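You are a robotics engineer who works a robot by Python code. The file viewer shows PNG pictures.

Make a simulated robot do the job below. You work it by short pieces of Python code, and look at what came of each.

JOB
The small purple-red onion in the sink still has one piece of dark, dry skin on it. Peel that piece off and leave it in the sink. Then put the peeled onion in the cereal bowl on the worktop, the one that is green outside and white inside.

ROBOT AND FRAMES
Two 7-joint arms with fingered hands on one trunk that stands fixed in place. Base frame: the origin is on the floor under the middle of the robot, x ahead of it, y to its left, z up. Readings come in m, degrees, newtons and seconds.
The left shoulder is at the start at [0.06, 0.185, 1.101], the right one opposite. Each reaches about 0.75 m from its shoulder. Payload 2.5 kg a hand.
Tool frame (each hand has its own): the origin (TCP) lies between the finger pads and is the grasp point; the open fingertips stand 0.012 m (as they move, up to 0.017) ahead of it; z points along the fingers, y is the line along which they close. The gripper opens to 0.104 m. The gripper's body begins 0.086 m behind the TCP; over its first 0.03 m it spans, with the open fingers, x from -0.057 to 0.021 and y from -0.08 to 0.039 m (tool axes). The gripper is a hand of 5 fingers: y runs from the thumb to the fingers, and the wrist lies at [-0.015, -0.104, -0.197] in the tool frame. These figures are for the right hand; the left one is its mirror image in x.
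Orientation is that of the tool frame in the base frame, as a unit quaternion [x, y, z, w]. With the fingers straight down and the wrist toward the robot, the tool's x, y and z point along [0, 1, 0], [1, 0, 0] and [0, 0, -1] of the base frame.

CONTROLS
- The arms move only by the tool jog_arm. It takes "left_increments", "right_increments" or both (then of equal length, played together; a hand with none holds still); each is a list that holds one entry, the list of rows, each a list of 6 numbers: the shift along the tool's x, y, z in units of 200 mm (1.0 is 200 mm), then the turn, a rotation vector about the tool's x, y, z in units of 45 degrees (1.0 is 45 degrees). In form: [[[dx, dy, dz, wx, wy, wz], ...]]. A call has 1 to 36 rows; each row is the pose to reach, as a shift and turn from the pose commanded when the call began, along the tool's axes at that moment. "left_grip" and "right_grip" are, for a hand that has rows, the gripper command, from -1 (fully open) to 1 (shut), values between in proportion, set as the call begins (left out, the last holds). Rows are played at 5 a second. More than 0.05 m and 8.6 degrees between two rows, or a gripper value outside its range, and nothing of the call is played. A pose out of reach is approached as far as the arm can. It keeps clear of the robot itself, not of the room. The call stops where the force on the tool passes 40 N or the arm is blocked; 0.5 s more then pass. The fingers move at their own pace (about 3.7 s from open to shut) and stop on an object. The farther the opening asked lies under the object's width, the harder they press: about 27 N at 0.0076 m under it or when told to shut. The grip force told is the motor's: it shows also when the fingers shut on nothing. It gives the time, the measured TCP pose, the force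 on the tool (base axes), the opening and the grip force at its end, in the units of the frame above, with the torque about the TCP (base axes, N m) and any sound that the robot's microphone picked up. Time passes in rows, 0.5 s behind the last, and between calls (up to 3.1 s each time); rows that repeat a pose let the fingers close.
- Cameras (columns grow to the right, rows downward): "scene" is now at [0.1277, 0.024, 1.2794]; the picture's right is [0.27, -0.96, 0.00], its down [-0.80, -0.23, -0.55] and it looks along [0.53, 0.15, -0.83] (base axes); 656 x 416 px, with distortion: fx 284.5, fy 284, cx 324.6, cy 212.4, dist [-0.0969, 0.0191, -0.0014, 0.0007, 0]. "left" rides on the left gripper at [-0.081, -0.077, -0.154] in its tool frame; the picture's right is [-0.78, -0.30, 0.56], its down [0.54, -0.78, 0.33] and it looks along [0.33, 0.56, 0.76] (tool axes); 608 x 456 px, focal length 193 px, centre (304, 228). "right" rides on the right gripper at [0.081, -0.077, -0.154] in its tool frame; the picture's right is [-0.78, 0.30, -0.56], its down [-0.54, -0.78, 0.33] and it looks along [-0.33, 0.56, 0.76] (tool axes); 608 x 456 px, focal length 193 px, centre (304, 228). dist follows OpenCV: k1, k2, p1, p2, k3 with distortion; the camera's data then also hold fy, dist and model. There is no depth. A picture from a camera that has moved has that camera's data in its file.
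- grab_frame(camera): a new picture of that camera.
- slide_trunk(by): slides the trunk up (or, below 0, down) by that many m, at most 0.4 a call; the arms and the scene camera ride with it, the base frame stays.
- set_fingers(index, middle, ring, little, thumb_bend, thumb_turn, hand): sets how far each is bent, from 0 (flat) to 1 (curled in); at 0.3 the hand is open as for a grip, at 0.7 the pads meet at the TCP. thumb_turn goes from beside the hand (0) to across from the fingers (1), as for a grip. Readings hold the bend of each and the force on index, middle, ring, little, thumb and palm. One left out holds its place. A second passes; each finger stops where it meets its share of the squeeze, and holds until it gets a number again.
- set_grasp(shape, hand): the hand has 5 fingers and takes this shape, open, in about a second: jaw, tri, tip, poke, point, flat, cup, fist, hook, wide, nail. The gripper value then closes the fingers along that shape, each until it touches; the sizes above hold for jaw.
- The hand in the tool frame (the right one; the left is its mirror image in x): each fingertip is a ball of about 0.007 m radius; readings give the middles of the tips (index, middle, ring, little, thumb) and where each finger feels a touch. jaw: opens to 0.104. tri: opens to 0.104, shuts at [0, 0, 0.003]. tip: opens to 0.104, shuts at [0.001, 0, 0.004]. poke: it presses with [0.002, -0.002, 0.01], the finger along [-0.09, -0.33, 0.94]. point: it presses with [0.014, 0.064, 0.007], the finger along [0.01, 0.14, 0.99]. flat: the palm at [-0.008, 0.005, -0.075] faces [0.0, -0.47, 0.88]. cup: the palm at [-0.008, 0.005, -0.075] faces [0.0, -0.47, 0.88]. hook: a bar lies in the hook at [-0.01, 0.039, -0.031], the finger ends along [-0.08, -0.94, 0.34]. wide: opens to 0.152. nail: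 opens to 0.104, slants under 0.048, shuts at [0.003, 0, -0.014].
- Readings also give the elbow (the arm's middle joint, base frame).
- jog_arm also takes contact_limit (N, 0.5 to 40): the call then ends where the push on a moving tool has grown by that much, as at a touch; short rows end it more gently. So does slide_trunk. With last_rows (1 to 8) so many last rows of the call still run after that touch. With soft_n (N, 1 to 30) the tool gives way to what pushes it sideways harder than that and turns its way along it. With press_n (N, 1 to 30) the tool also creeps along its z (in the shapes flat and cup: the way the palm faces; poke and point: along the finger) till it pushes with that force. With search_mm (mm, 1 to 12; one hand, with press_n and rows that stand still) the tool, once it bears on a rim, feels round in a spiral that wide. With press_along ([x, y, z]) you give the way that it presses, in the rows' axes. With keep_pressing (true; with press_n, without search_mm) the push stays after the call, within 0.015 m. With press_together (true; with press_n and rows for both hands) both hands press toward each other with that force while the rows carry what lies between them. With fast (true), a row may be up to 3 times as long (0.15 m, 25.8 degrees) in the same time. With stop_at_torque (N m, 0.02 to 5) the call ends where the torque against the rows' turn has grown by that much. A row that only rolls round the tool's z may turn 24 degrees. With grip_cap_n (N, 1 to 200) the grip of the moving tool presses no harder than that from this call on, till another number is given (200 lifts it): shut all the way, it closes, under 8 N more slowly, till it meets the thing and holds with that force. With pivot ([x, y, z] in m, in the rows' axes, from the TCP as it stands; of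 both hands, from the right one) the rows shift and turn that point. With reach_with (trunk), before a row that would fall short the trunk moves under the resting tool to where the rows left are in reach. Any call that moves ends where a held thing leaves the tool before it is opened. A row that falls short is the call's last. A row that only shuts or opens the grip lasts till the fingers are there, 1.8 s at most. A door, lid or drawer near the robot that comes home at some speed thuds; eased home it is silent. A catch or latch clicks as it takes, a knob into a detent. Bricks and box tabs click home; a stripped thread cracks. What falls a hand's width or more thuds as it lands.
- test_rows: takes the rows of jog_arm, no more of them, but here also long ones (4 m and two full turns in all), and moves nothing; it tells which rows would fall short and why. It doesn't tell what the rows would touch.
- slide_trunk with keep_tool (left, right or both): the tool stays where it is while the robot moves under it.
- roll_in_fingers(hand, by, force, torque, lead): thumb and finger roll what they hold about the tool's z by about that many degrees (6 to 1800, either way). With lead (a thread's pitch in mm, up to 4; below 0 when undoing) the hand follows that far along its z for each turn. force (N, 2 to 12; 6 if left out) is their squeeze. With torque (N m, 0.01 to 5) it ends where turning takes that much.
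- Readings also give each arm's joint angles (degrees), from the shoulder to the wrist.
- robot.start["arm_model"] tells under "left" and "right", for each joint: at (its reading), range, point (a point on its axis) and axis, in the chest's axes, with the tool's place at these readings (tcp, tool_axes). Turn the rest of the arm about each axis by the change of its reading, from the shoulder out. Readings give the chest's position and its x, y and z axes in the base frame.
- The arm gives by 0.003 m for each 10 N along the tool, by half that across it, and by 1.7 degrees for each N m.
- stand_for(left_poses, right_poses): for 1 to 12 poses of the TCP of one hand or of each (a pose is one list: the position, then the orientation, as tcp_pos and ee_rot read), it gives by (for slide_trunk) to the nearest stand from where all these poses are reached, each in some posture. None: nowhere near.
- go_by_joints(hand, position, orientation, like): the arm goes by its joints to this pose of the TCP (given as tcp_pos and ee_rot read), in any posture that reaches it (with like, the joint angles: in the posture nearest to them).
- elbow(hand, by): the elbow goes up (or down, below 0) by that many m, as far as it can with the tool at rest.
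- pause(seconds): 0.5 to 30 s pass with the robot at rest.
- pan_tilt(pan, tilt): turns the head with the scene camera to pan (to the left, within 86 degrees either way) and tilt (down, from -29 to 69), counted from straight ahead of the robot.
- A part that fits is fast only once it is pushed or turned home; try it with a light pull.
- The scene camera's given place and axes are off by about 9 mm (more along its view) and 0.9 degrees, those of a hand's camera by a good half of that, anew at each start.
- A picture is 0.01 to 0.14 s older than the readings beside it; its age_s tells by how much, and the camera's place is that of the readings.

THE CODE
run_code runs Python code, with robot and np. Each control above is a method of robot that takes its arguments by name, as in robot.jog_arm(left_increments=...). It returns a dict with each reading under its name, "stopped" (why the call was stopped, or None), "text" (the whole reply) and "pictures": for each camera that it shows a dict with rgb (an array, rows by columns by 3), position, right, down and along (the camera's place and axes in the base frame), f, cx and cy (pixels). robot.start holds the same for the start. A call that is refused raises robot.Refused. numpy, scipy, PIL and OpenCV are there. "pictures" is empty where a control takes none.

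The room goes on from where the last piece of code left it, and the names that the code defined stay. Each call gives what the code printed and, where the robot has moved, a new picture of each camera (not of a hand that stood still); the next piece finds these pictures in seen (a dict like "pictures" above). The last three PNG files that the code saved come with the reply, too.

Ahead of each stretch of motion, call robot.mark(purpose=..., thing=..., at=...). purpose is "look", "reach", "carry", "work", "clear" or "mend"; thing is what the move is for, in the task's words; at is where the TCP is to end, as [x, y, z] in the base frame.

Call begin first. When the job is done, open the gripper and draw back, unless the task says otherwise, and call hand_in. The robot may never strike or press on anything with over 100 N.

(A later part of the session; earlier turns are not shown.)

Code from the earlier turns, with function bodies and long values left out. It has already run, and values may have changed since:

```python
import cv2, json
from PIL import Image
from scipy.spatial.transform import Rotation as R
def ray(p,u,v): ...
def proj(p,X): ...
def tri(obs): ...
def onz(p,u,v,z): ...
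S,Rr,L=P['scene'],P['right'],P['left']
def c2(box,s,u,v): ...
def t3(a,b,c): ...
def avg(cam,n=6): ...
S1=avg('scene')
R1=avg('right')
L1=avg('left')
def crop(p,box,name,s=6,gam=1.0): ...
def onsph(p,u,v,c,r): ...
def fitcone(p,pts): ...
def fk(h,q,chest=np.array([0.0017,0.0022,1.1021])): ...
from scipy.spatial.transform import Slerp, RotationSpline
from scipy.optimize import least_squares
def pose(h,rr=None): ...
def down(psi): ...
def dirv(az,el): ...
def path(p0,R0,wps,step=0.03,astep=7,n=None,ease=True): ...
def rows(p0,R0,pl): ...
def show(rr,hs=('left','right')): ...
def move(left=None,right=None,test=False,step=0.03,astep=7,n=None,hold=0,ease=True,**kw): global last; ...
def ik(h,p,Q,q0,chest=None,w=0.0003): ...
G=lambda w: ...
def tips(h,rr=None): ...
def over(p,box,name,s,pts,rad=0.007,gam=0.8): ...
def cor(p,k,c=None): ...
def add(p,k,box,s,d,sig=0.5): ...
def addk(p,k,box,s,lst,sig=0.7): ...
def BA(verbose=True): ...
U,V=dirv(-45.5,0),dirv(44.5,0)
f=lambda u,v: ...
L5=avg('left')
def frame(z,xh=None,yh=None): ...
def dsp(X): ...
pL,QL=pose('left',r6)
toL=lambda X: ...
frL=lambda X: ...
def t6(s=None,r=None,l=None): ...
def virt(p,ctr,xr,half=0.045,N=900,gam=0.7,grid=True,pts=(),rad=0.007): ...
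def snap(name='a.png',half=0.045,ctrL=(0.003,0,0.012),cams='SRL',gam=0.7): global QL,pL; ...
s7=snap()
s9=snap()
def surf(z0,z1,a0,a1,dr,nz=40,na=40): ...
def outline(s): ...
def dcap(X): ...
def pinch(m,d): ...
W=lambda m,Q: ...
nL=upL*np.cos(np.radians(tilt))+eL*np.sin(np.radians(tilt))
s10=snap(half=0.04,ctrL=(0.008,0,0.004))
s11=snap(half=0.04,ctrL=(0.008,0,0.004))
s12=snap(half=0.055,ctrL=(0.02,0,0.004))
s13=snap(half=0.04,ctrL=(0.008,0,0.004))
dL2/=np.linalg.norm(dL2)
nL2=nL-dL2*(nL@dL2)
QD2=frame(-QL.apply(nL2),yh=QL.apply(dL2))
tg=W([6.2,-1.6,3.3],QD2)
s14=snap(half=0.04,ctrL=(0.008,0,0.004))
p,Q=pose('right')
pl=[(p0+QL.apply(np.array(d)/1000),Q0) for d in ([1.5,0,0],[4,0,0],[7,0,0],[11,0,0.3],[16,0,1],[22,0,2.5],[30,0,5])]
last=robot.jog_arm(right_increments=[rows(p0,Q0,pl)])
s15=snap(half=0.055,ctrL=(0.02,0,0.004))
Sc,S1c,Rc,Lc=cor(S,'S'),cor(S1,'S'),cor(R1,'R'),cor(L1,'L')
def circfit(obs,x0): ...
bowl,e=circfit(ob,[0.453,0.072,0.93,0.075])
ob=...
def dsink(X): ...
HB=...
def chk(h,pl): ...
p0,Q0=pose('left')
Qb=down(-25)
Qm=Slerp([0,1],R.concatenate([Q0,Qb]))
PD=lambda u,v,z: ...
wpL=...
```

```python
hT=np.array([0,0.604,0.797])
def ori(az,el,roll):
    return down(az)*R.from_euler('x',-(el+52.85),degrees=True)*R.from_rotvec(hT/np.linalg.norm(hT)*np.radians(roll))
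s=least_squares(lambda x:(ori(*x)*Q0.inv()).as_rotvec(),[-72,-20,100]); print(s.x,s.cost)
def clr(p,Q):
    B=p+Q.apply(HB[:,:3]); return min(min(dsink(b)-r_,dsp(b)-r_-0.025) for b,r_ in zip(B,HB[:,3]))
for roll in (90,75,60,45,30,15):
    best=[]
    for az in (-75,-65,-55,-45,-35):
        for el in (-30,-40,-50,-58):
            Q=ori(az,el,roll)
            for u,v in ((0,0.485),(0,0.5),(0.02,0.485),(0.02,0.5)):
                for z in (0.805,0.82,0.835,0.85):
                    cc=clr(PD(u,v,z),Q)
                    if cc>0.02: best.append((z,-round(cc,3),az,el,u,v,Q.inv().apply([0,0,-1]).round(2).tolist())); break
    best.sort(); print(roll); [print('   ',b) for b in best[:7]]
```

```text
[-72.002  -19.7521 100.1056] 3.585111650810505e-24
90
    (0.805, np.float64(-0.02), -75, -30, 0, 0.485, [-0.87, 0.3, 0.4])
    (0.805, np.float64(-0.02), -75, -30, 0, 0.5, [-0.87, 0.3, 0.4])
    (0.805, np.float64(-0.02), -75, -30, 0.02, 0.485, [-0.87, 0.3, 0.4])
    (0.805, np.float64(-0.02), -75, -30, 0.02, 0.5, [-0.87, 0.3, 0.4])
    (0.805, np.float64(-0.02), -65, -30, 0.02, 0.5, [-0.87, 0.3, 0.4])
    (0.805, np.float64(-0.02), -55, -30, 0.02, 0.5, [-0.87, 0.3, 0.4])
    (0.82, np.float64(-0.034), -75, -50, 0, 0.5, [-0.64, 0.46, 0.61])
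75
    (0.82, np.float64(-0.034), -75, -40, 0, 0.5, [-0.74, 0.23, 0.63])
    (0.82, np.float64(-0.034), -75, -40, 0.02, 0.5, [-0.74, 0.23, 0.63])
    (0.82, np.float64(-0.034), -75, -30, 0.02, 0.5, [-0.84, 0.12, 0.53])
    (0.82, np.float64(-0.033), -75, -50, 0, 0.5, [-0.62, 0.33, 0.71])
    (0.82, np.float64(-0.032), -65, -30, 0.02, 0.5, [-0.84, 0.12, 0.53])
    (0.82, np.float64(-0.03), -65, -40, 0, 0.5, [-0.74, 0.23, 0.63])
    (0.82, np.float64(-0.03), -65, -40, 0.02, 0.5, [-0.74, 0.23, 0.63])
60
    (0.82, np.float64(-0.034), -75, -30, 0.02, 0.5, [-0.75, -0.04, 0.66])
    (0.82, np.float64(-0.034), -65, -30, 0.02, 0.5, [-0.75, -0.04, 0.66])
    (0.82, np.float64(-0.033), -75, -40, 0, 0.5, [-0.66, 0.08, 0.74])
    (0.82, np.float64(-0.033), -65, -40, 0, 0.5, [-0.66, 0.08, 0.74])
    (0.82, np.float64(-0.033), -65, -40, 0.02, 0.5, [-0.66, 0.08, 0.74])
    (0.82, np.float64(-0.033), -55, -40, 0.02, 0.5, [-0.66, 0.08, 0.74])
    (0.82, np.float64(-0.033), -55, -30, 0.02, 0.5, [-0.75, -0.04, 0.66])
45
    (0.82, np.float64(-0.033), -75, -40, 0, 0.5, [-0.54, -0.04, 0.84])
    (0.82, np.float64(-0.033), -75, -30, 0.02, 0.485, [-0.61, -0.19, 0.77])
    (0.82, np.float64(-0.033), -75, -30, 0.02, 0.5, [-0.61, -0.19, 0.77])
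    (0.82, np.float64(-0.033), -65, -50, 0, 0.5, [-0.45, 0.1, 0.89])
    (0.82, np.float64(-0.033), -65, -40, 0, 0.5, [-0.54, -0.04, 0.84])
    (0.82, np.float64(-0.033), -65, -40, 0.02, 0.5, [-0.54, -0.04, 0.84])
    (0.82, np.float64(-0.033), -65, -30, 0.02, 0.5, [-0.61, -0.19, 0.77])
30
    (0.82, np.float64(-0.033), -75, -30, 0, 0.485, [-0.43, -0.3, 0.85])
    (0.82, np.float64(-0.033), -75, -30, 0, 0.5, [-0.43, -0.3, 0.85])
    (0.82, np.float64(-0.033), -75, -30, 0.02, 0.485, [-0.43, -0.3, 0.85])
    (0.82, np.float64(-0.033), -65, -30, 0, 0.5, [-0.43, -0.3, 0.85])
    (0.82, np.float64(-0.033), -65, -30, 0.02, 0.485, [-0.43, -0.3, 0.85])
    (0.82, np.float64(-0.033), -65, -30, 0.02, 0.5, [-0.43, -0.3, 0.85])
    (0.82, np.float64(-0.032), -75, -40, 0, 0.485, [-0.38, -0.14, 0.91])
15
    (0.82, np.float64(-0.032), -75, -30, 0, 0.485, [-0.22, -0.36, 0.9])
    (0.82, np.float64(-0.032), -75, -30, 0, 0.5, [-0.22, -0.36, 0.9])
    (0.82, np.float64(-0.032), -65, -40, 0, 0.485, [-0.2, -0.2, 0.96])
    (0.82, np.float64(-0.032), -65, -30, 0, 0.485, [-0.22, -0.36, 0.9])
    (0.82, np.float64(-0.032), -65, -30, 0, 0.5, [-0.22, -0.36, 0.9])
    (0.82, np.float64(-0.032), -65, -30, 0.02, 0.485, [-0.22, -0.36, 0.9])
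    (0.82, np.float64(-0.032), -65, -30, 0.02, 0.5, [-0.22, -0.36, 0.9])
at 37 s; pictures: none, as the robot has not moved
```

```python
wpL=[(PD(0.03,0.48,0.915),ori(-72,-25,90)),(PD(0.02,0.5,0.84),ori(-70,-32,75)),(PD(0.012,0.5,0.812),ori(-68,-39,52)),(PD(0.012,0.495,0.812),ori(-60,-44,22))]
chk('left',path(p0,Q0,wpL))
pr,Qr=pose('right')
Qe=down(5)*R.from_euler('y',0,degrees=True); Qmr=Slerp([0,1],R.concatenate([Qr,Qe]))
wpR=[(pr+[0.005,-0.04,0.035],Qr),(np.array([0.36,0.06,1.04]),Qmr(0.4)),(np.array([0.37,-0.16,0.99]),Qmr(0.8))]
chk('right',path(pr,Qr,wpR))
t=move(left=wpL,right=wpR,test=True)
print('fridge floor corner',onz(Sc,912/2,455/2,0.0),onz(Sc,925/2,490/2,0.0),'fridge door corner',tri([(Sc,1160/2,50/2),(Rc,819/2,414/2)]))
print('handle',tri([(Sc,1262/2,140/2),(Rc,1000/2,441/2)]))
for q_ in [(150,225),(128,280),(100,250)]:
    for z in (0.88,0.91):
        X=onz(S1c,*q_,z); print('board',X,round(X@U,3),round(X@V,3))
```

```text
[0.348 0.298 0.949] [ 145.  120. -135.  104.  135.  -84. -172.] 0.0 el [0.002 0.427 0.994] sink 0.06 6 tap 0.074 g [-0.92  0.31  0.22]
[0.357 0.307 0.933] [ 146.  117. -138.  101.  135.  -83. -172.] 0.0 el [0.011 0.432 1.003] sink 0.053 6 tap 0.062 g [-0.92  0.28  0.28]
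[0.364 0.316 0.914] [ 147.  114. -142.   98.  134.  -82. -171.] 0.0 el [0.018 0.436 1.011] sink 0.046 6 tap 0.054 g [-0.91  0.25  0.34]
[0.367 0.324 0.887] [ 147.  112. -147.   95.  134.  -79. -170.] 0.0 el [0.022 0.439 1.015] sink 0.039 6 tap 0.052 g [-0.88  0.22  0.41]
[0.37  0.332 0.858] [ 136.  106. -147.   94.  139.  -71. -172.] 0.04 el [0.027 0.448 1.046] sink 0.037 5 tap 0.056 g [-0.85  0.18  0.49]
[0.371 0.337 0.838] [ 128.  100. -147.   92.  145.  -65. -172.] 0.02 el [0.041 0.453 1.067] sink 0.037 5 tap 0.059 g [-0.81  0.14  0.56]
[0.37  0.339 0.827] [ 124.   97. -147.   92.  147.  -63. -168.] 0.0 el [0.049 0.454 1.075] sink 0.038 5 tap 0.06 g [-0.77  0.09  0.63]
[0.368 0.341 0.818] [ 123.   96. -147.   92.  146.  -60. -161.] 0.0 el [0.052 0.454 1.077] sink 0.031 8 tap 0.061 g [-0.71  0.05  0.7 ]
[0.366 0.342 0.813] [ 122.   96. -146.   93.  144.  -59. -152.] 0.0 el [0.055 0.455 1.08 ] sink 0.026 8 tap 0.059 g [-0.65  0.01  0.76]
[0.365 0.342 0.812] [ 122.   96. -145.   94.  142.  -58. -143.] 0.0 el [0.055 0.455 1.08 ] sink 0.025 8 tap 0.055 g [-0.59 -0.02  0.81]
[0.364 0.342 0.812] [ 121.   96. -143.   95.  140.  -56. -135.] 0.0 el [0.053 0.455 1.08 ] sink 0.025 8 tap 0.053 g [-0.53 -0.05  0.85]
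[0.363 0.342 0.812] [ 120.   96. -142.   96.  138.  -55. -127.] 0.0 el [0.052 0.455 1.08 ] sink 0.025 8 tap 0.051 g [-0.47 -0.08  0.88]
[0.362 0.341 0.812] [ 120.   96. -141.   97.  136.  -54. -120.] 0.0 el [0.052 0.455 1.08 ] sink 0.024 8 tap 0.049 g [-0.41 -0.09  0.91]
[0.362 0.34  0.812] [ 119.   96. -140.   98.  135.  -53. -113.] 0.0 el [0.052 0.455 1.081] sink 0.024 8 tap 0.047 g [-0.36 -0.1   0.93]
[0.362 0.339 0.812] [ 119.   96. -139.   99.  134.  -52. -107.] 0.0 el [0.053 0.455 1.082] sink 0.024 8 tap 0.045 g [-0.31 -0.11  0.94]
[0.361 0.338 0.812] [ 118.   96. -139.   99.  132.  -51. -102.] 0.0 el [0.055 0.455 1.083] sink 0.024 8 tap 0.042 g [-0.27 -0.11  0.96]
[0.346 0.265 1.004] [  94.   -4.  -86.  105. -137.   66.  -56.] 0.0 el [ 0.326 -0.145  1.122] sink 0.119 8 tap 0.137 g [-0.68 -0.06  0.73]
[0.348 0.251 1.018] [  96.   -1.  -84.  108. -134.   66.  -58.] 0.0 el [ 0.327 -0.159  1.13 ] sink 0.13 8 tap 0.15 g [-0.68 -0.06  0.73]
[0.35  0.234 1.026] [  96.    2.  -83.  110. -132.   67.  -58.] 0.0 el [ 0.328 -0.175  1.135] sink 0.135 8 tap 0.166 g [-0.67 -0.06  0.74]
[0.351 0.214 1.03 ] [  98.    5.  -82.  113. -129.   68.  -60.] 0.0 el [ 0.327 -0.19   1.143] sink 0.138 8 tap 0.186 g [-0.65 -0.06  0.76]
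[0.353 0.19  1.033] [ 100.    9.  -81.  116. -125.   70.  -63.] 0.0 el [ 0.325 -0.208  1.15 ] sink 0.141 8 tap 0.209 g [-0.61 -0.05  0.79]
[0.355 0.164 1.036] [ 101.   13.  -80.  119. -121.   72.  -65.] 0.0 el [ 0.321 -0.228  1.157] sink 0.144 8 tap 0.235 g [-0.58 -0.05  0.81]
[0.356 0.136 1.038] [ 102.   18.  -80.  122. -117.   73.  -68.] 0.0 el [ 0.315 -0.25   1.162] sink 0.146 8 tap 0.263 g [-0.54 -0.04  0.84]
[0.358 0.106 1.039] [ 104.   23.  -79.  124. -113.   74.  -72.] 0.0 el [ 0.308 -0.272  1.166] sink 0.147 8 tap 0.292 g [-0.5  -0.04  0.87]
[0.359 0.077 1.04 ] [ 105.   28.  -78.  127. -110.   76.  -75.] 0.0 el [ 0.298 -0.294  1.169] sink 0.147 8 tap 0.322 g [-0.46 -0.03  0.89]
[0.361 0.048 1.04 ] [ 105.   33.  -77.  129. -106.   77.  -79.] 0.0 el [ 0.287 -0.315  1.169] sink 0.147 8 tap 0.35 g [-0.42 -0.03  0.91]
[0.362 0.02  1.038] [ 106.   38.  -77.  131. -104.   78.  -83.] 0.0 el [ 0.274 -0.336  1.167] sink 0.145 8 tap 0.378 g [-0.38 -0.02  0.92]
[ 0.363 -0.008  1.035] [ 106.   43.  -76.  132. -102.   78.  -88.] 0.0 el [ 0.26  -0.356  1.163] sink 0.142 8 tap 0.405 g [-0.35 -0.02  0.94]
[ 0.365 -0.034  1.03 ] [ 105.   48.  -76.  134. -100.   79.  -92.] 0.0 el [ 0.245 -0.374  1.158] sink 0.137 8 tap 0.424 g [-0.31 -0.02  0.95]
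[ 0.366 -0.06   1.024] [ 105.   53.  -76.  135. -100.   79.  -97.] 0.0 el [ 0.229 -0.39   1.152] sink 0.131 8 tap 0.442 g [-0.28 -0.02  0.96]
[ 0.367 -0.084  1.017] [ 104.   58.  -77.  136.  -99.   79. -101.] 0.0 el [ 0.212 -0.404  1.146] sink 0.124 8 tap 0.46 g [-0.25 -0.01  0.97]
[ 0.368 -0.106  1.01 ] [ 104.   63.  -77.  137.  -99.   78. -105.] 0.0 el [ 0.196 -0.416  1.14 ] sink 0.117 8 tap 0.476 g [-0.22 -0.01  0.98]
[ 0.369 -0.127  1.003] [ 103.   67.  -78.  137.  -99.   78. -109.] 0.0 el [ 0.181 -0.425  1.134] sink 0.11 8 tap 0.49 g [-0.19 -0.01  0.98]
[ 0.369 -0.145  0.996] [ 102.   70.  -78.  138. -100.   77. -113.] 0.0 el [ 0.167 -0.432  1.129] sink 0.103 8 tap 0.504 g [-0.17 -0.01  0.99]
[ 0.37 -0.16  0.99] [ 101.   73.  -79.  138. -100.   77. -116.] 0.0 el [ 0.155 -0.438  1.125] sink 0.097 8 tap 0.515 g [-0.15 -0.01  0.99]
19 left hand would fall short: row 6, 7 (row 6: joint 3, 7 at its end (1 is at the shoulder); short by 0.017 m and 3.0 degrees; another posture of the arm reaches the last pose; with reach_with the robot looks for a place from which the rows are in reach)
left fingertips at the last pose, as now bent (base frame): [[0.359, 0.315, 0.807], [0.375, 0.319, 0.812], [0.365, 0.353, 0.88], [0.375, 0.357, 0.888], [0.357, 0.363, 0.805]]
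right fingertips at the last pose, as now bent (base frame): [[0.389, -0.158, 0.986], [0.368, -0.178, 1.039], [0.367, -0.195, 1.044], [0.368, -0.208, 1.049], [0.35, -0.163, 0.987]]
fridge floor corner [ 1.0285 -0.4637  0.    ] [ 0.9319 -0.5018 -0.    ] fridge door corner (array([ 0.7927, -0.2856,  1.0698]), [array([-1.7,  1.4]), array([ 1. , -0.1])])
handle (array([ 0.5105, -0.1903,  1.2081]), [array([ 26.8, -95.9]), array([-39.1,  40.1])])
board [0.1554 0.5497 0.88  ] -0.283 0.496
board [0.1529 0.5142 0.91  ] -0.26 0.469
board [0.0719 0.4564 0.88  ] -0.275 0.371
board [0.0755 0.4277 0.91  ] -0.252 0.354
board [0.0586 0.5605 0.88  ] -0.359 0.435
board [0.0632 0.5242 0.91  ] -0.33 0.412
at 37 s; pictures: scene
```

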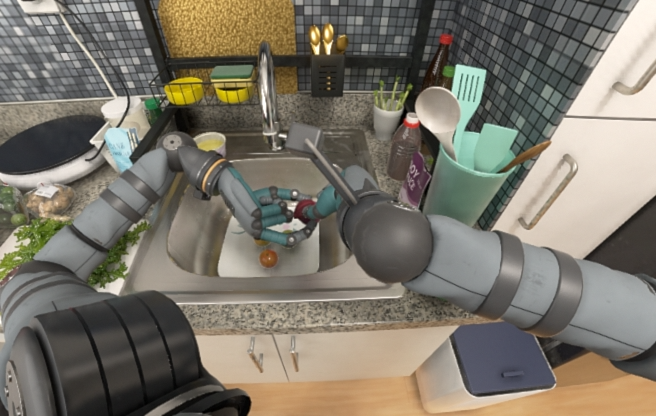

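```python
wpL=[(PD(0.03,0.48,0.92),ori(-70,-24,85)),(PD(0.02,0.5,0.845),ori(-67,-30,65)),(PD(0.015,0.5,0.814),ori(-65,-38,47)),(PD(0.012,0.495,0.812),ori(-58,-44,20))]
chk('left',path(p0,Q0,wpL))
t=move(left=wpL,right=wpR,test=True)
if 'every row' in t['text']:
    robot.mark(purpose="carry",thing="loose dry skin, into the sink",at=[float(x) for x in wpL[-1][0]])
    move(left=wpL,right=wpR,right_grip=-1)
    s16=snap(half=0.11,cams='SL')
```

```text
[0.346 0.296 0.953] [ 145.  120. -133.  105.  135.  -84. -171.] 0.0 el [-0.001  0.425  0.993] sink 0.063 6 tap 0.076 g [-0.93  0.3   0.22]
[0.354 0.304 0.941] [ 145.  118. -136.  103.  135.  -83. -168.] 0.0 el [0.005 0.43  1.001] sink 0.059 6 tap 0.068 g [-0.93  0.26  0.27]
[0.361 0.312 0.928] [ 145.  116. -138.  100.  135.  -81. -166.] 0.0 el [0.011 0.434 1.008] sink 0.055 6 tap 0.059 g [-0.92  0.21  0.34]
[0.365 0.319 0.91 ] [ 144.  114. -141.   99.  135.  -79. -163.] 0.0 el [0.014 0.437 1.013] sink 0.049 6 tap 0.054 g [-0.9   0.16  0.41]
[0.368 0.326 0.887] [ 144.  112. -145.   96.  135.  -76. -161.] 0.0 el [0.018 0.439 1.018] sink 0.043 6 tap 0.053 g [-0.87  0.1   0.48]
[0.37  0.333 0.863] [ 137.  107. -147.   94.  140.  -70. -162.] 0.0 el [0.025 0.446 1.041] sink 0.041 5 tap 0.054 g [-0.83  0.05  0.55]
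[0.371 0.336 0.844] [ 130.  102. -147.   93.  145.  -65. -161.] 0.0 el [0.036 0.451 1.061] sink 0.04 5 tap 0.057 g [-0.78  0.01  0.62]
[0.37  0.338 0.83 ] [ 127.  100. -147.   93.  145.  -61. -155.] 0.0 el [0.042 0.453 1.068] sink 0.04 5 tap 0.058 g [-0.72 -0.02  0.69]
[0.369 0.339 0.819] [ 125.   98. -147.   94.  144.  -58. -149.] 0.0 el [0.047 0.454 1.073] sink 0.032 8 tap 0.059 g [-0.65 -0.04  0.76]
[0.367 0.34  0.814] [ 124.   97. -146.   95.  142.  -56. -140.] 0.0 el [0.051 0.454 1.077] sink 0.027 8 tap 0.055 g [-0.57 -0.06  0.82]
[0.366 0.34  0.813] [ 123.   97. -144.   96.  140.  -55. -131.] 0.0 el [0.05  0.454 1.077] sink 0.026 8 tap 0.054 g [-0.52 -0.08  0.85]
[0.365 0.34  0.813] [ 122.   97. -143.   97.  138.  -53. -123.] 0.0 el [0.049 0.454 1.077] sink 0.025 8 tap 0.052 g [-0.45 -0.1   0.89]
[0.364 0.339 0.812] [ 121.   97. -141.   98.  136.  -52. -116.] 0.0 el [0.049 0.454 1.078] sink 0.025 8 tap 0.05 g [-0.39 -0.11  0.91]
[0.363 0.339 0.812] [ 120.   97. -140.   99.  134.  -51. -109.] 0.0 el [0.049 0.454 1.079] sink 0.024 8 tap 0.048 g [-0.34 -0.12  0.93]
[0.362 0.339 0.812] [ 120.   97. -140.   99.  132.  -50. -102.] 0.0 el [0.05  0.454 1.079] sink 0.024 8 tap 0.047 g [-0.29 -0.12  0.95]
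[0.361 0.338 0.812] [ 119.   97. -139.  100.  131.  -50.  -97.] 0.0 el [0.051 0.455 1.08 ] sink 0.024 8 tap 0.045 g [-0.25 -0.12  0.96]
19 every row is in reach
left fingertips at the last pose, as now bent (base frame): [[0.361, 0.315, 0.808], [0.376, 0.32, 0.812], [0.366, 0.354, 0.88], [0.375, 0.359, 0.888], [0.356, 0.363, 0.805]]
right fingertips at the last pose, as now bent (base frame): [[0.389, -0.158, 0.986], [0.368, -0.178, 1.039], [0.367, -0.195, 1.044], [0.368, -0.208, 1.049], [0.35, -0.163, 0.987]]
t 41.5 stopped None {}
left {'tcp_pos': [0.3621, 0.3389, 0.8127], 'ee_rot': [0.98, 0.144, 0.133, 0.041], 'contact_force': [0.2, 0.4, -0.9], 'torque': [-0.02, 0.0, -0.02], 'grip_width': 0.0314, 'grasp_force': 14.4, 'shape': 'tri', 'bend': [0.58, 0.58, 1.0, 1.0, 0.57, 1.0], 'finger forces': [6.7, 4.5, 0.0, 0.1, 11.7, 0.0], 'fingertips': [[-0.0092, 0.0212, 0.0034], [0.0088, 0.0225, 0.0049], [0.0249, -0.0046, -0.0661], [0.0369, -0.0048, -0.0703], [0.0, -0.0249, 0.0028]], 'touch': [[-0.0078, 0.0177, 0.0051], [0.0083, 0.0179, 0.0055], None, None, [0.0002, -0.0199, 0.0034]], 'joint angles': [106.0, 95.5, -127.8, 99.9, 133.6, -48.1, -99.5], 'elbow': [0.0526, 0.4539, 1.0891]}
right {'tcp_pos': [0.369, -0.1616, 0.9909], 'ee_rot': [0.666, 0.742, 0.051, -0.056], 'contact_force': [-0.3, -0.3, -0.6], 'torque': [0.0, 0.02, -0.02], 'grip_width': 0.1039, 'grasp_force': 0.2, 'shape': 'tip', 'bend': [0.3, 0.93, 0.95, 0.96, 0.33, 0.97], 'finger forces': [0.0, 0.1, 0.0, 0.0, 0.0, 0.1], 'fingertips': [[-0.0002, 0.0587, 0.0023], [-0.0084, -0.0043, -0.0466], [-0.0244, -0.0071, -0.0552], [-0.037, -0.0082, -0.0621], [-0.0002, -0.0584, 0.0015]], 'joint angles': [102.2, 73.8, -80.2, 138.2, -100.1, 76.3, -116.1], 'elbow': [0.1509, -0.4394, 1.1251]}
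right tips in L [[ -40.7  510.5 -130.6]
 [-151.8  491.1 -162.4]]
at 42 s; pictures: scene, right, left, a.png
```

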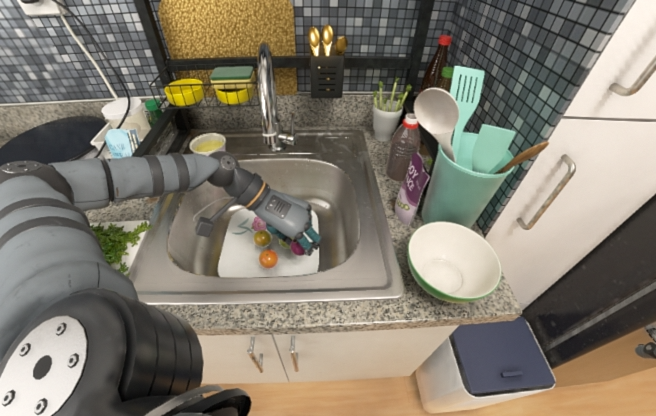

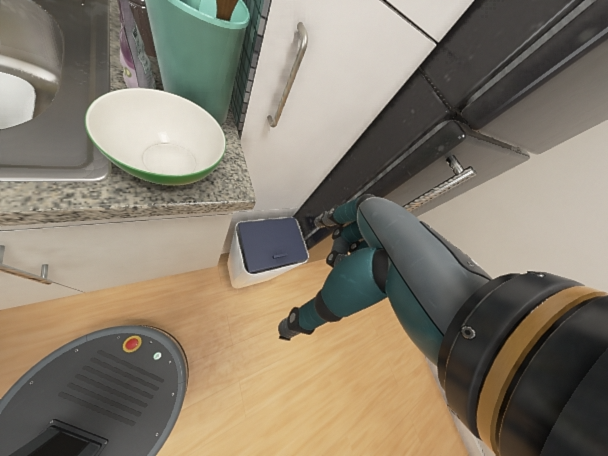

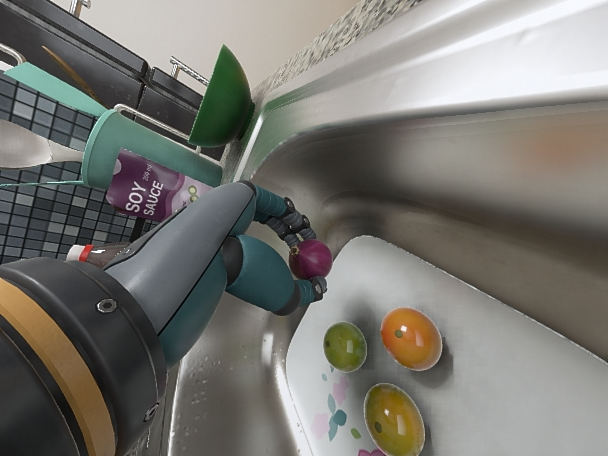

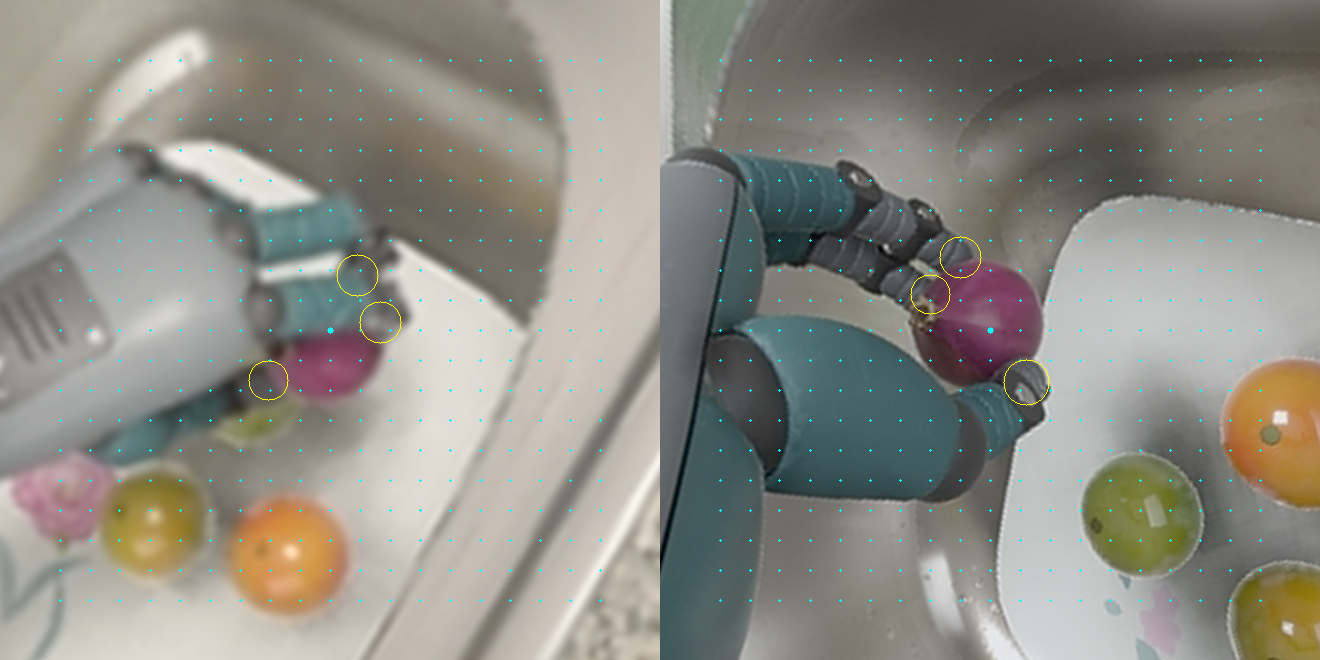

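```python
ims=[np.array(crop(p,(280,230,340,290),None,10,0.55)) for p in (L5,s15['L'],s16['L'])]
Image.fromarray(np.hstack(ims)).save('a.png')
crop(s16['S'],(260,205,350,285),'b.png',11,0.7)
R16=avg('right'); crop(R16,(0,20,120,160),'c.png',6,0.7)
```

```text
at 42 s; pictures: a.png, b.png, c.png
```

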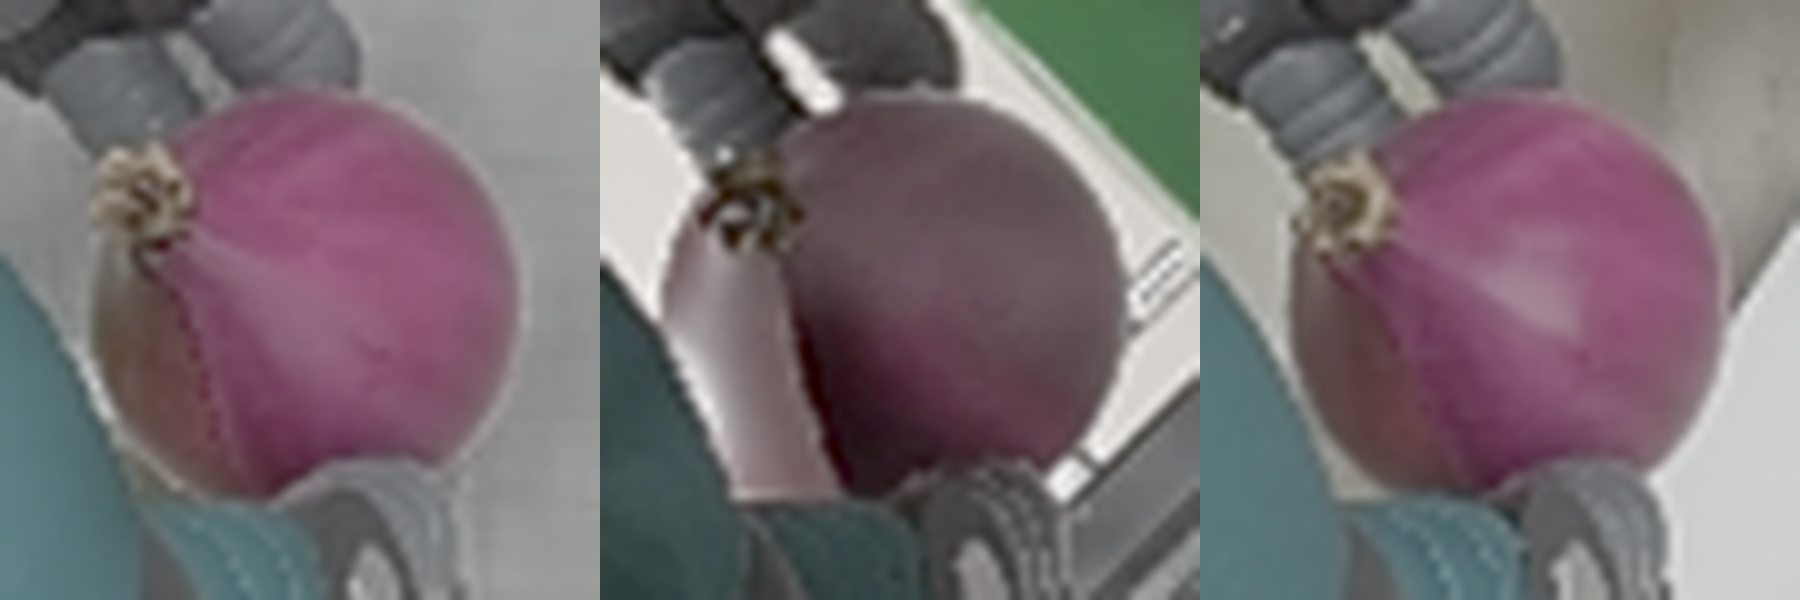

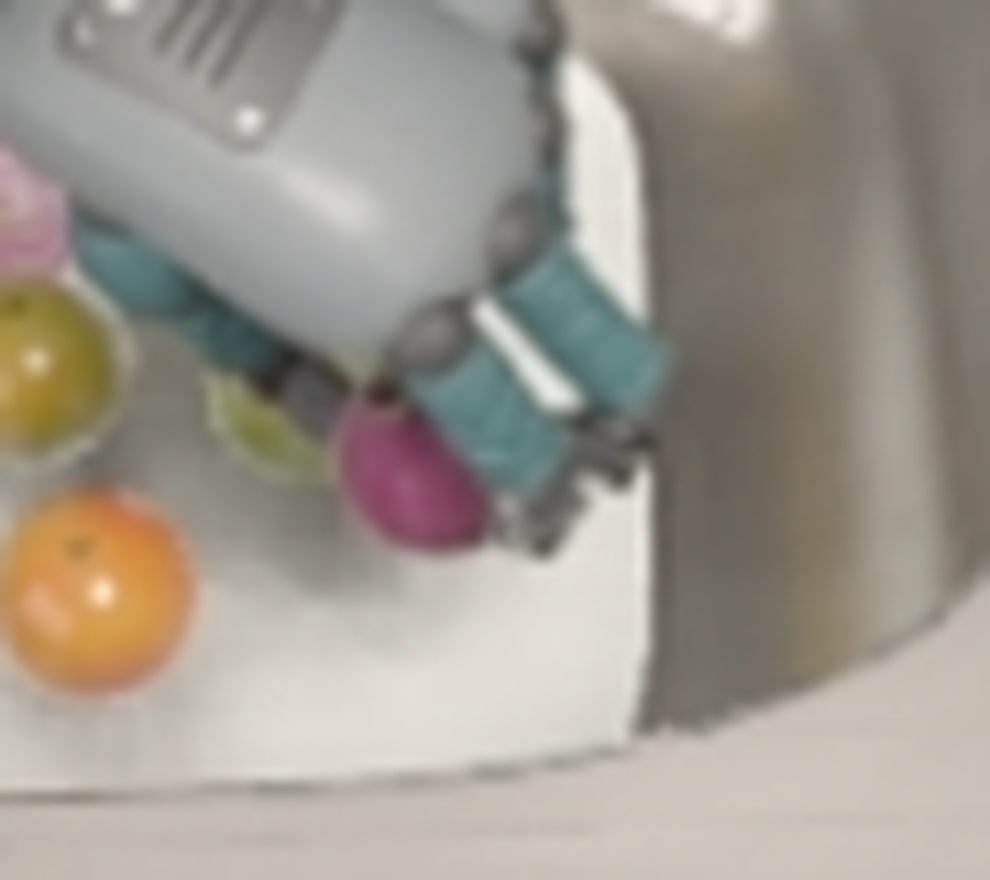

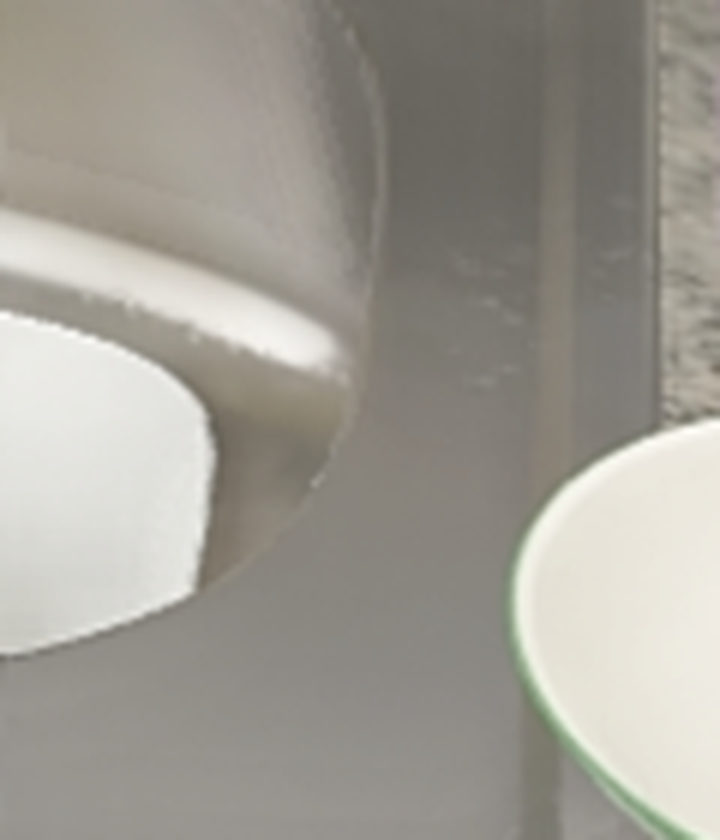

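```python
p0,Q0=pose('left')
wpL=[(PD(0.012,0.497,0.803),ori(-56,-43,-20)),(PD(0.012,0.5,0.803),ori(-54,-40,-60))]
chk('left',path(p0,Q0,wpL))
t=move(left=wpL,test=True)
```

```text
[0.362 0.339 0.811] [ 106.   95. -128.   98.  135.  -49.  -97.] 0.0 el [0.057 0.455 1.089] sink 0.024 8 tap 0.043 g [-0.21 -0.13  0.97]
[0.362 0.339 0.81 ] [ 105.   94. -128.   97.  136.  -48.  -94.] 0.0 el [0.06  0.455 1.089] sink 0.022 8 tap 0.042 g [-0.15 -0.15  0.98]
[0.362 0.339 0.808] [ 105.   93. -129.   96.  138.  -48.  -90.] 0.0 el [0.063 0.455 1.09 ] sink 0.02 8 tap 0.041 g [-0.09 -0.16  0.98]
[0.362 0.339 0.806] [ 105.   92. -129.   95.  140.  -48.  -86.] 0.0 el [0.067 0.455 1.091] sink 0.019 8 tap 0.041 g [-0.02 -0.16  0.99]
[0.362 0.339 0.805] [ 104.   92. -130.   94.  141.  -47.  -82.] 0.0 el [0.07  0.455 1.092] sink 0.017 8 tap 0.04 g [ 0.05 -0.16  0.98]
[0.363 0.34  0.804] [ 104.   91. -130.   92.  143.  -47.  -77.] 0.0 el [0.074 0.455 1.092] sink 0.016 8 tap 0.041 g [ 0.13 -0.16  0.98]
[0.363 0.34  0.803] [ 103.   90. -130.   91.  145.  -47.  -72.] 0.0 el [0.077 0.455 1.093] sink 0.015 8 tap 0.042 g [ 0.21 -0.15  0.97]
[0.363 0.34  0.803] [ 103.   89. -131.   89.  147.  -47.  -68.] 0.0 el [0.079 0.455 1.093] sink 0.015 8 tap 0.043 g [ 0.29 -0.13  0.95]
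[0.363 0.34  0.803] [ 102.   89. -132.   88.  149.  -47.  -64.] 0.0 el [0.082 0.454 1.094] sink 0.015 8 tap 0.046 g [ 0.37 -0.11  0.92]
[0.364 0.34  0.803] [ 102.   88. -132.   86.  152.  -48.  -60.] 0.0 el [0.085 0.454 1.094] sink 0.016 8 tap 0.05 g [ 0.44 -0.08  0.9 ]
[0.364 0.341 0.803] [ 101.   88. -133.   85.  154.  -48.  -56.] 0.0 el [0.087 0.454 1.094] sink 0.016 8 tap 0.053 g [ 0.5  -0.05  0.86]
[0.364 0.341 0.803] [ 100.   87. -133.   84.  156.  -48.  -53.] 0.0 el [0.088 0.454 1.094] sink 0.016 8 tap 0.057 g [ 0.56 -0.01  0.83]
[0.364 0.341 0.803] [ 100.   87. -134.   83.  158.  -48.  -50.] 0.0 el [0.09  0.454 1.093] sink 0.016 8 tap 0.059 g [0.6  0.02 0.8 ]
[0.365 0.342 0.803] [  99.   87. -134.   82.  160.  -48.  -47.] 0.0 el [0.091 0.454 1.093] sink 0.016 8 tap 0.052 g [0.64 0.05 0.77]
[0.365 0.342 0.803] [  99.   87. -134.   82.  161.  -48.  -44.] 0.0 el [0.091 0.454 1.093] sink 0.016 8 tap 0.047 g [0.66 0.08 0.74]
15 every row is in reach
left fingertips at the last pose, as now bent (base frame): [[0.385, 0.329, 0.803], [0.386, 0.342, 0.791], [0.373, 0.404, 0.834], [0.374, 0.416, 0.83], [0.34, 0.344, 0.801]]
at 42 s; pictures: scene
```

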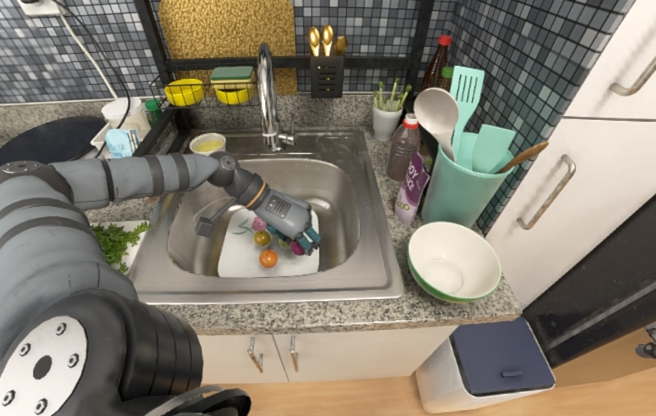

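```python
wpL=[(PD(0.017,0.497,0.802),ori(-56,-43,-20)),(PD(0.018,0.5,0.80),ori(-53,-40,-64))]
robot.mark(purpose="work",thing="loose dry skin, tipped off into the sink",at=[float(x) for x in wpL[-1][0]])
move(left=wpL)
s17=snap(half=0.11,cams='SL')
crop(s17['L'],(280,230,340,290),'b.png',10,0.55)
crop(s17['S'],(240,205,350,295),'c.png',9,0.7)
```

```text
t 45.1 stopped None {}
left {'tcp_pos': [0.3692, 0.3391, 0.7983], 'ee_rot': [0.676, 0.632, -0.318, 0.206], 'contact_force': [-0.6, -0.2, -0.7], 'torque': [0.02, 0.05, -0.01], 'grip_width': 0.0313, 'grasp_force': 13.3, 'shape': 'tri', 'bend': [0.58, 0.58, 1.0, 1.0, 0.57, 1.0], 'finger forces': [6.6, 5.1, 0.0, 0.0, 11.9, 0.1], 'fingertips': [[-0.0092, 0.0212, 0.0034], [0.0088, 0.0225, 0.0049], [0.0249, -0.0046, -0.0661], [0.0369, -0.0048, -0.0703], [0.0, -0.0249, 0.0028]], 'touch': [[-0.0075, 0.0173, 0.0047], [0.0076, 0.0177, 0.0063], None, None, [0.0015, -0.0195, 0.0039]], 'joint angles': [94.0, 86.6, -129.8, 82.6, 161.4, -46.1, -39.8], 'elbow': [0.0887, 0.4537, 1.0899]}
right tips in L [[-488.8   91.6  190.5]
 [-498.4  -21.7  218.4]]
at 45 s; pictures: scene, left, a.png, b.png, c.png
```

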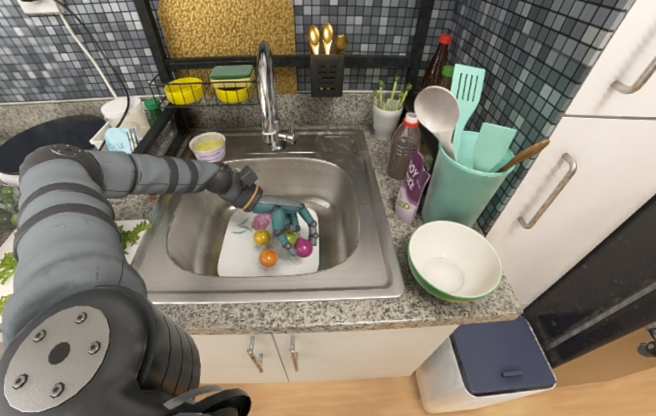

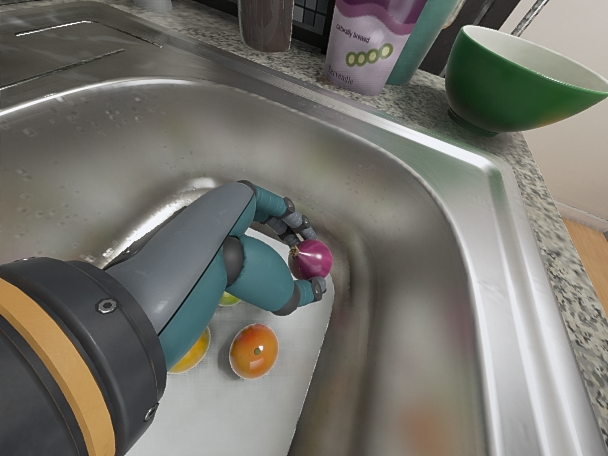

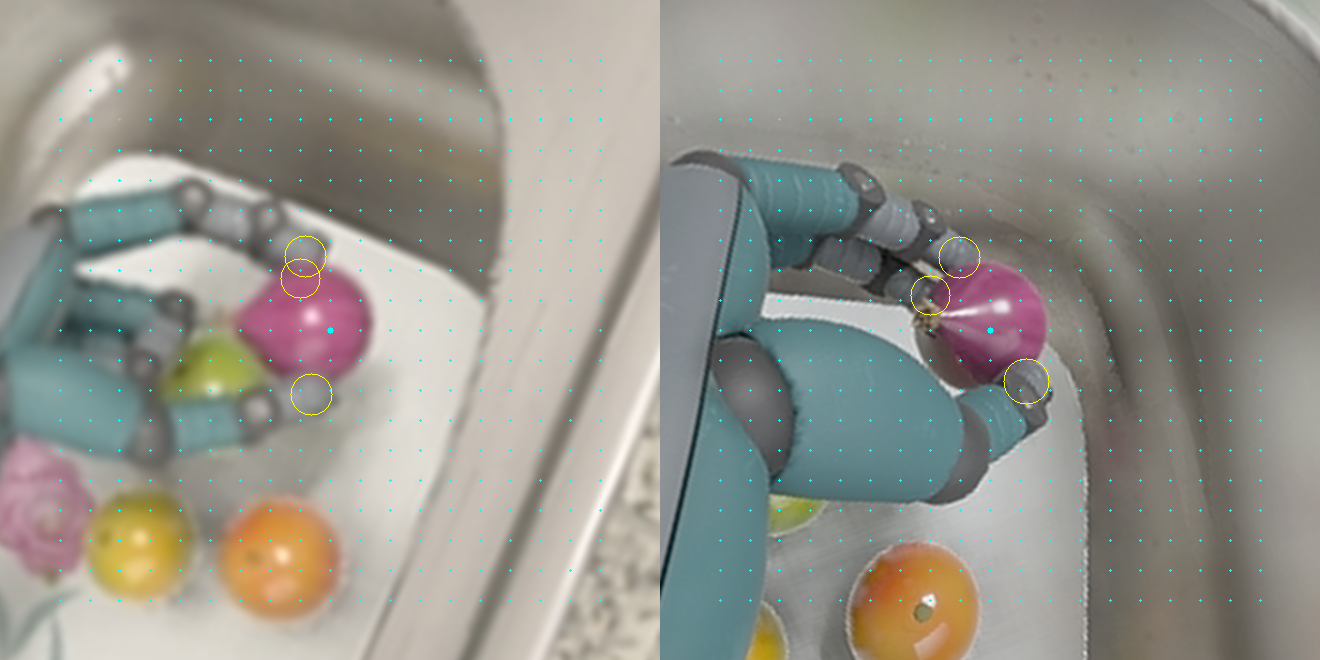

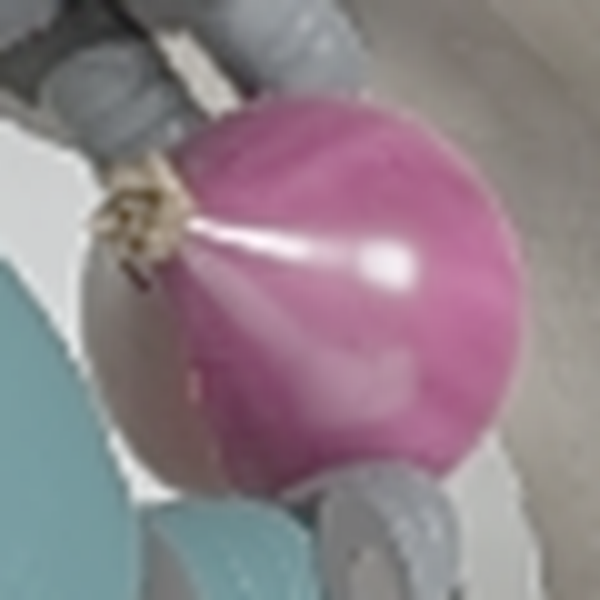

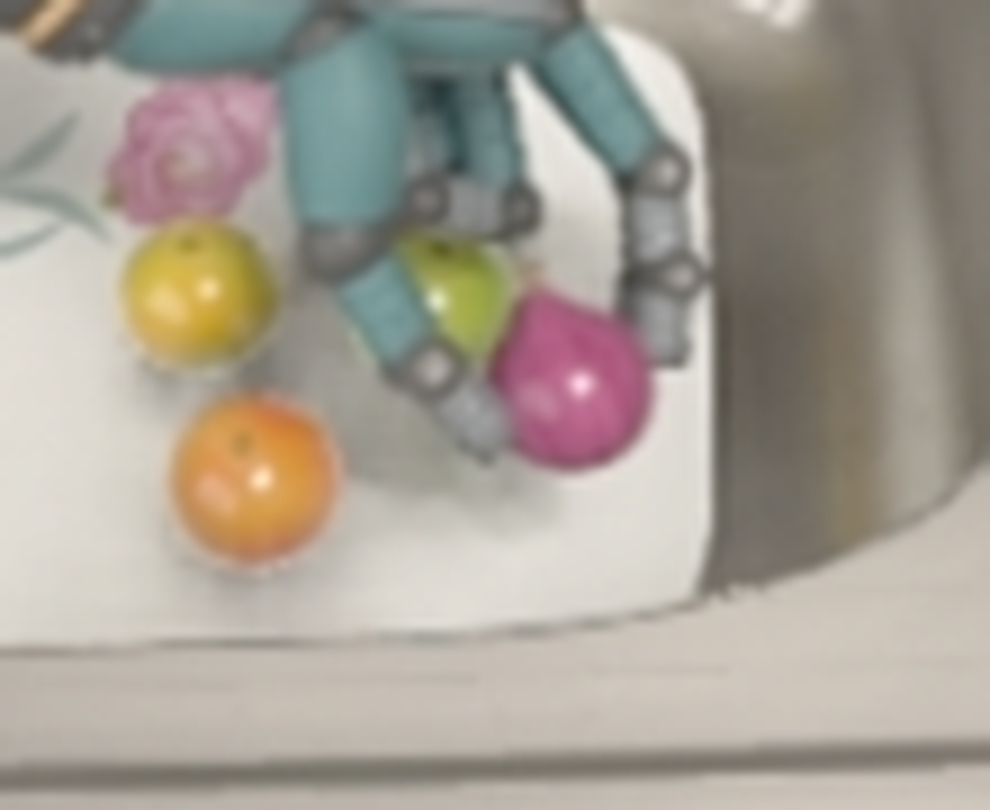

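```python
L17=avg('left',8)
ims=[np.array(crop(p,(284,234,338,286),None,11,0.55)) for p in (s7['L'],s10['L'],s13['L'],s15['L'],s16['L'],L17)]
for im in ims:
    for g in range(0,600,55):
        for h in range(0,580,55): cv2.circle(im,(g,h),1,(0,255,255),-1)
Image.fromarray(np.vstack([np.hstack(ims[:3]),np.hstack(ims[3:])])).save('a.png')
print(s9['r']['text'][-600:])
for s in (s10,s11,s12,s13,s14,s15,s16,s17): print([l for l in s['r']['text'].split('\n') if not l.startswith(('left_','right_','chest','trunk','head pan'))])
```

```text
_fingertips: [[-0.0001, 0.0183, 0.0042], [-0.0089, -0.0036, -0.0527], [-0.0244, -0.0063, -0.0602], [-0.036, -0.0069, -0.0663], [0.0002, -0.0185, 0.0028]]
right_touch: [[-0.0005, 0.0145, 0.0072], -, -, -, [0.0008, -0.0126, 0.0058]]
right_joint angles: [68.3, -0.4, -73.0, 77.2, -78.1, 36.8, -165.1]
right_elbow: [0.3114, -0.1638, 1.003]
right joints allow a turn about the tool's z of: [90.0, 0.0]
trunk travel left (down, up): [-0.656, 0.194]
chest position: [0.0043, 0.0026, 1.102]
chest axes: [[1.0, 0.0, -0.0027], [0.0, 1.0, -0.0026], [0.0027, 0.0026, 1.0]]
head pan, tilt: [42.0, 45.1]
heard: pop
['time: 28.1', "right joints allow a turn about the tool's z of: [40.0, -150.0]"]
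['time: 30.8', "right joints allow a turn about the tool's z of: [40.0, -140.0]"]
['time: 32.2', "right joints allow a turn about the tool's z of: [50.0, -150.0]", 'stopped in row 6 (right hand): the held thing left the tool; the commanded pose is now the measured one']
['time: 34.4', "right joints allow a turn about the tool's z of: [40.0, -30.0]"]
['time: 35.6', "right joints allow a turn about the tool's z of: [40.0, -140.0]"]
['time: 37.2', "right joints allow a turn about the tool's z of: [50.0, -140.0]", 'stopped in row 7 (right hand): the held thing left the tool; the commanded pose is now the measured one']
['time: 41.5', "left joints allow a turn about the tool's z of: [150.0, -40.0]", "right joints allow a turn about the tool's z of: [310.0, -30.0]"]
['time: 45.1', "left joints allow a turn about the tool's z of: [0.0, -160.0]"]
at 45 s; pictures: a.png
```

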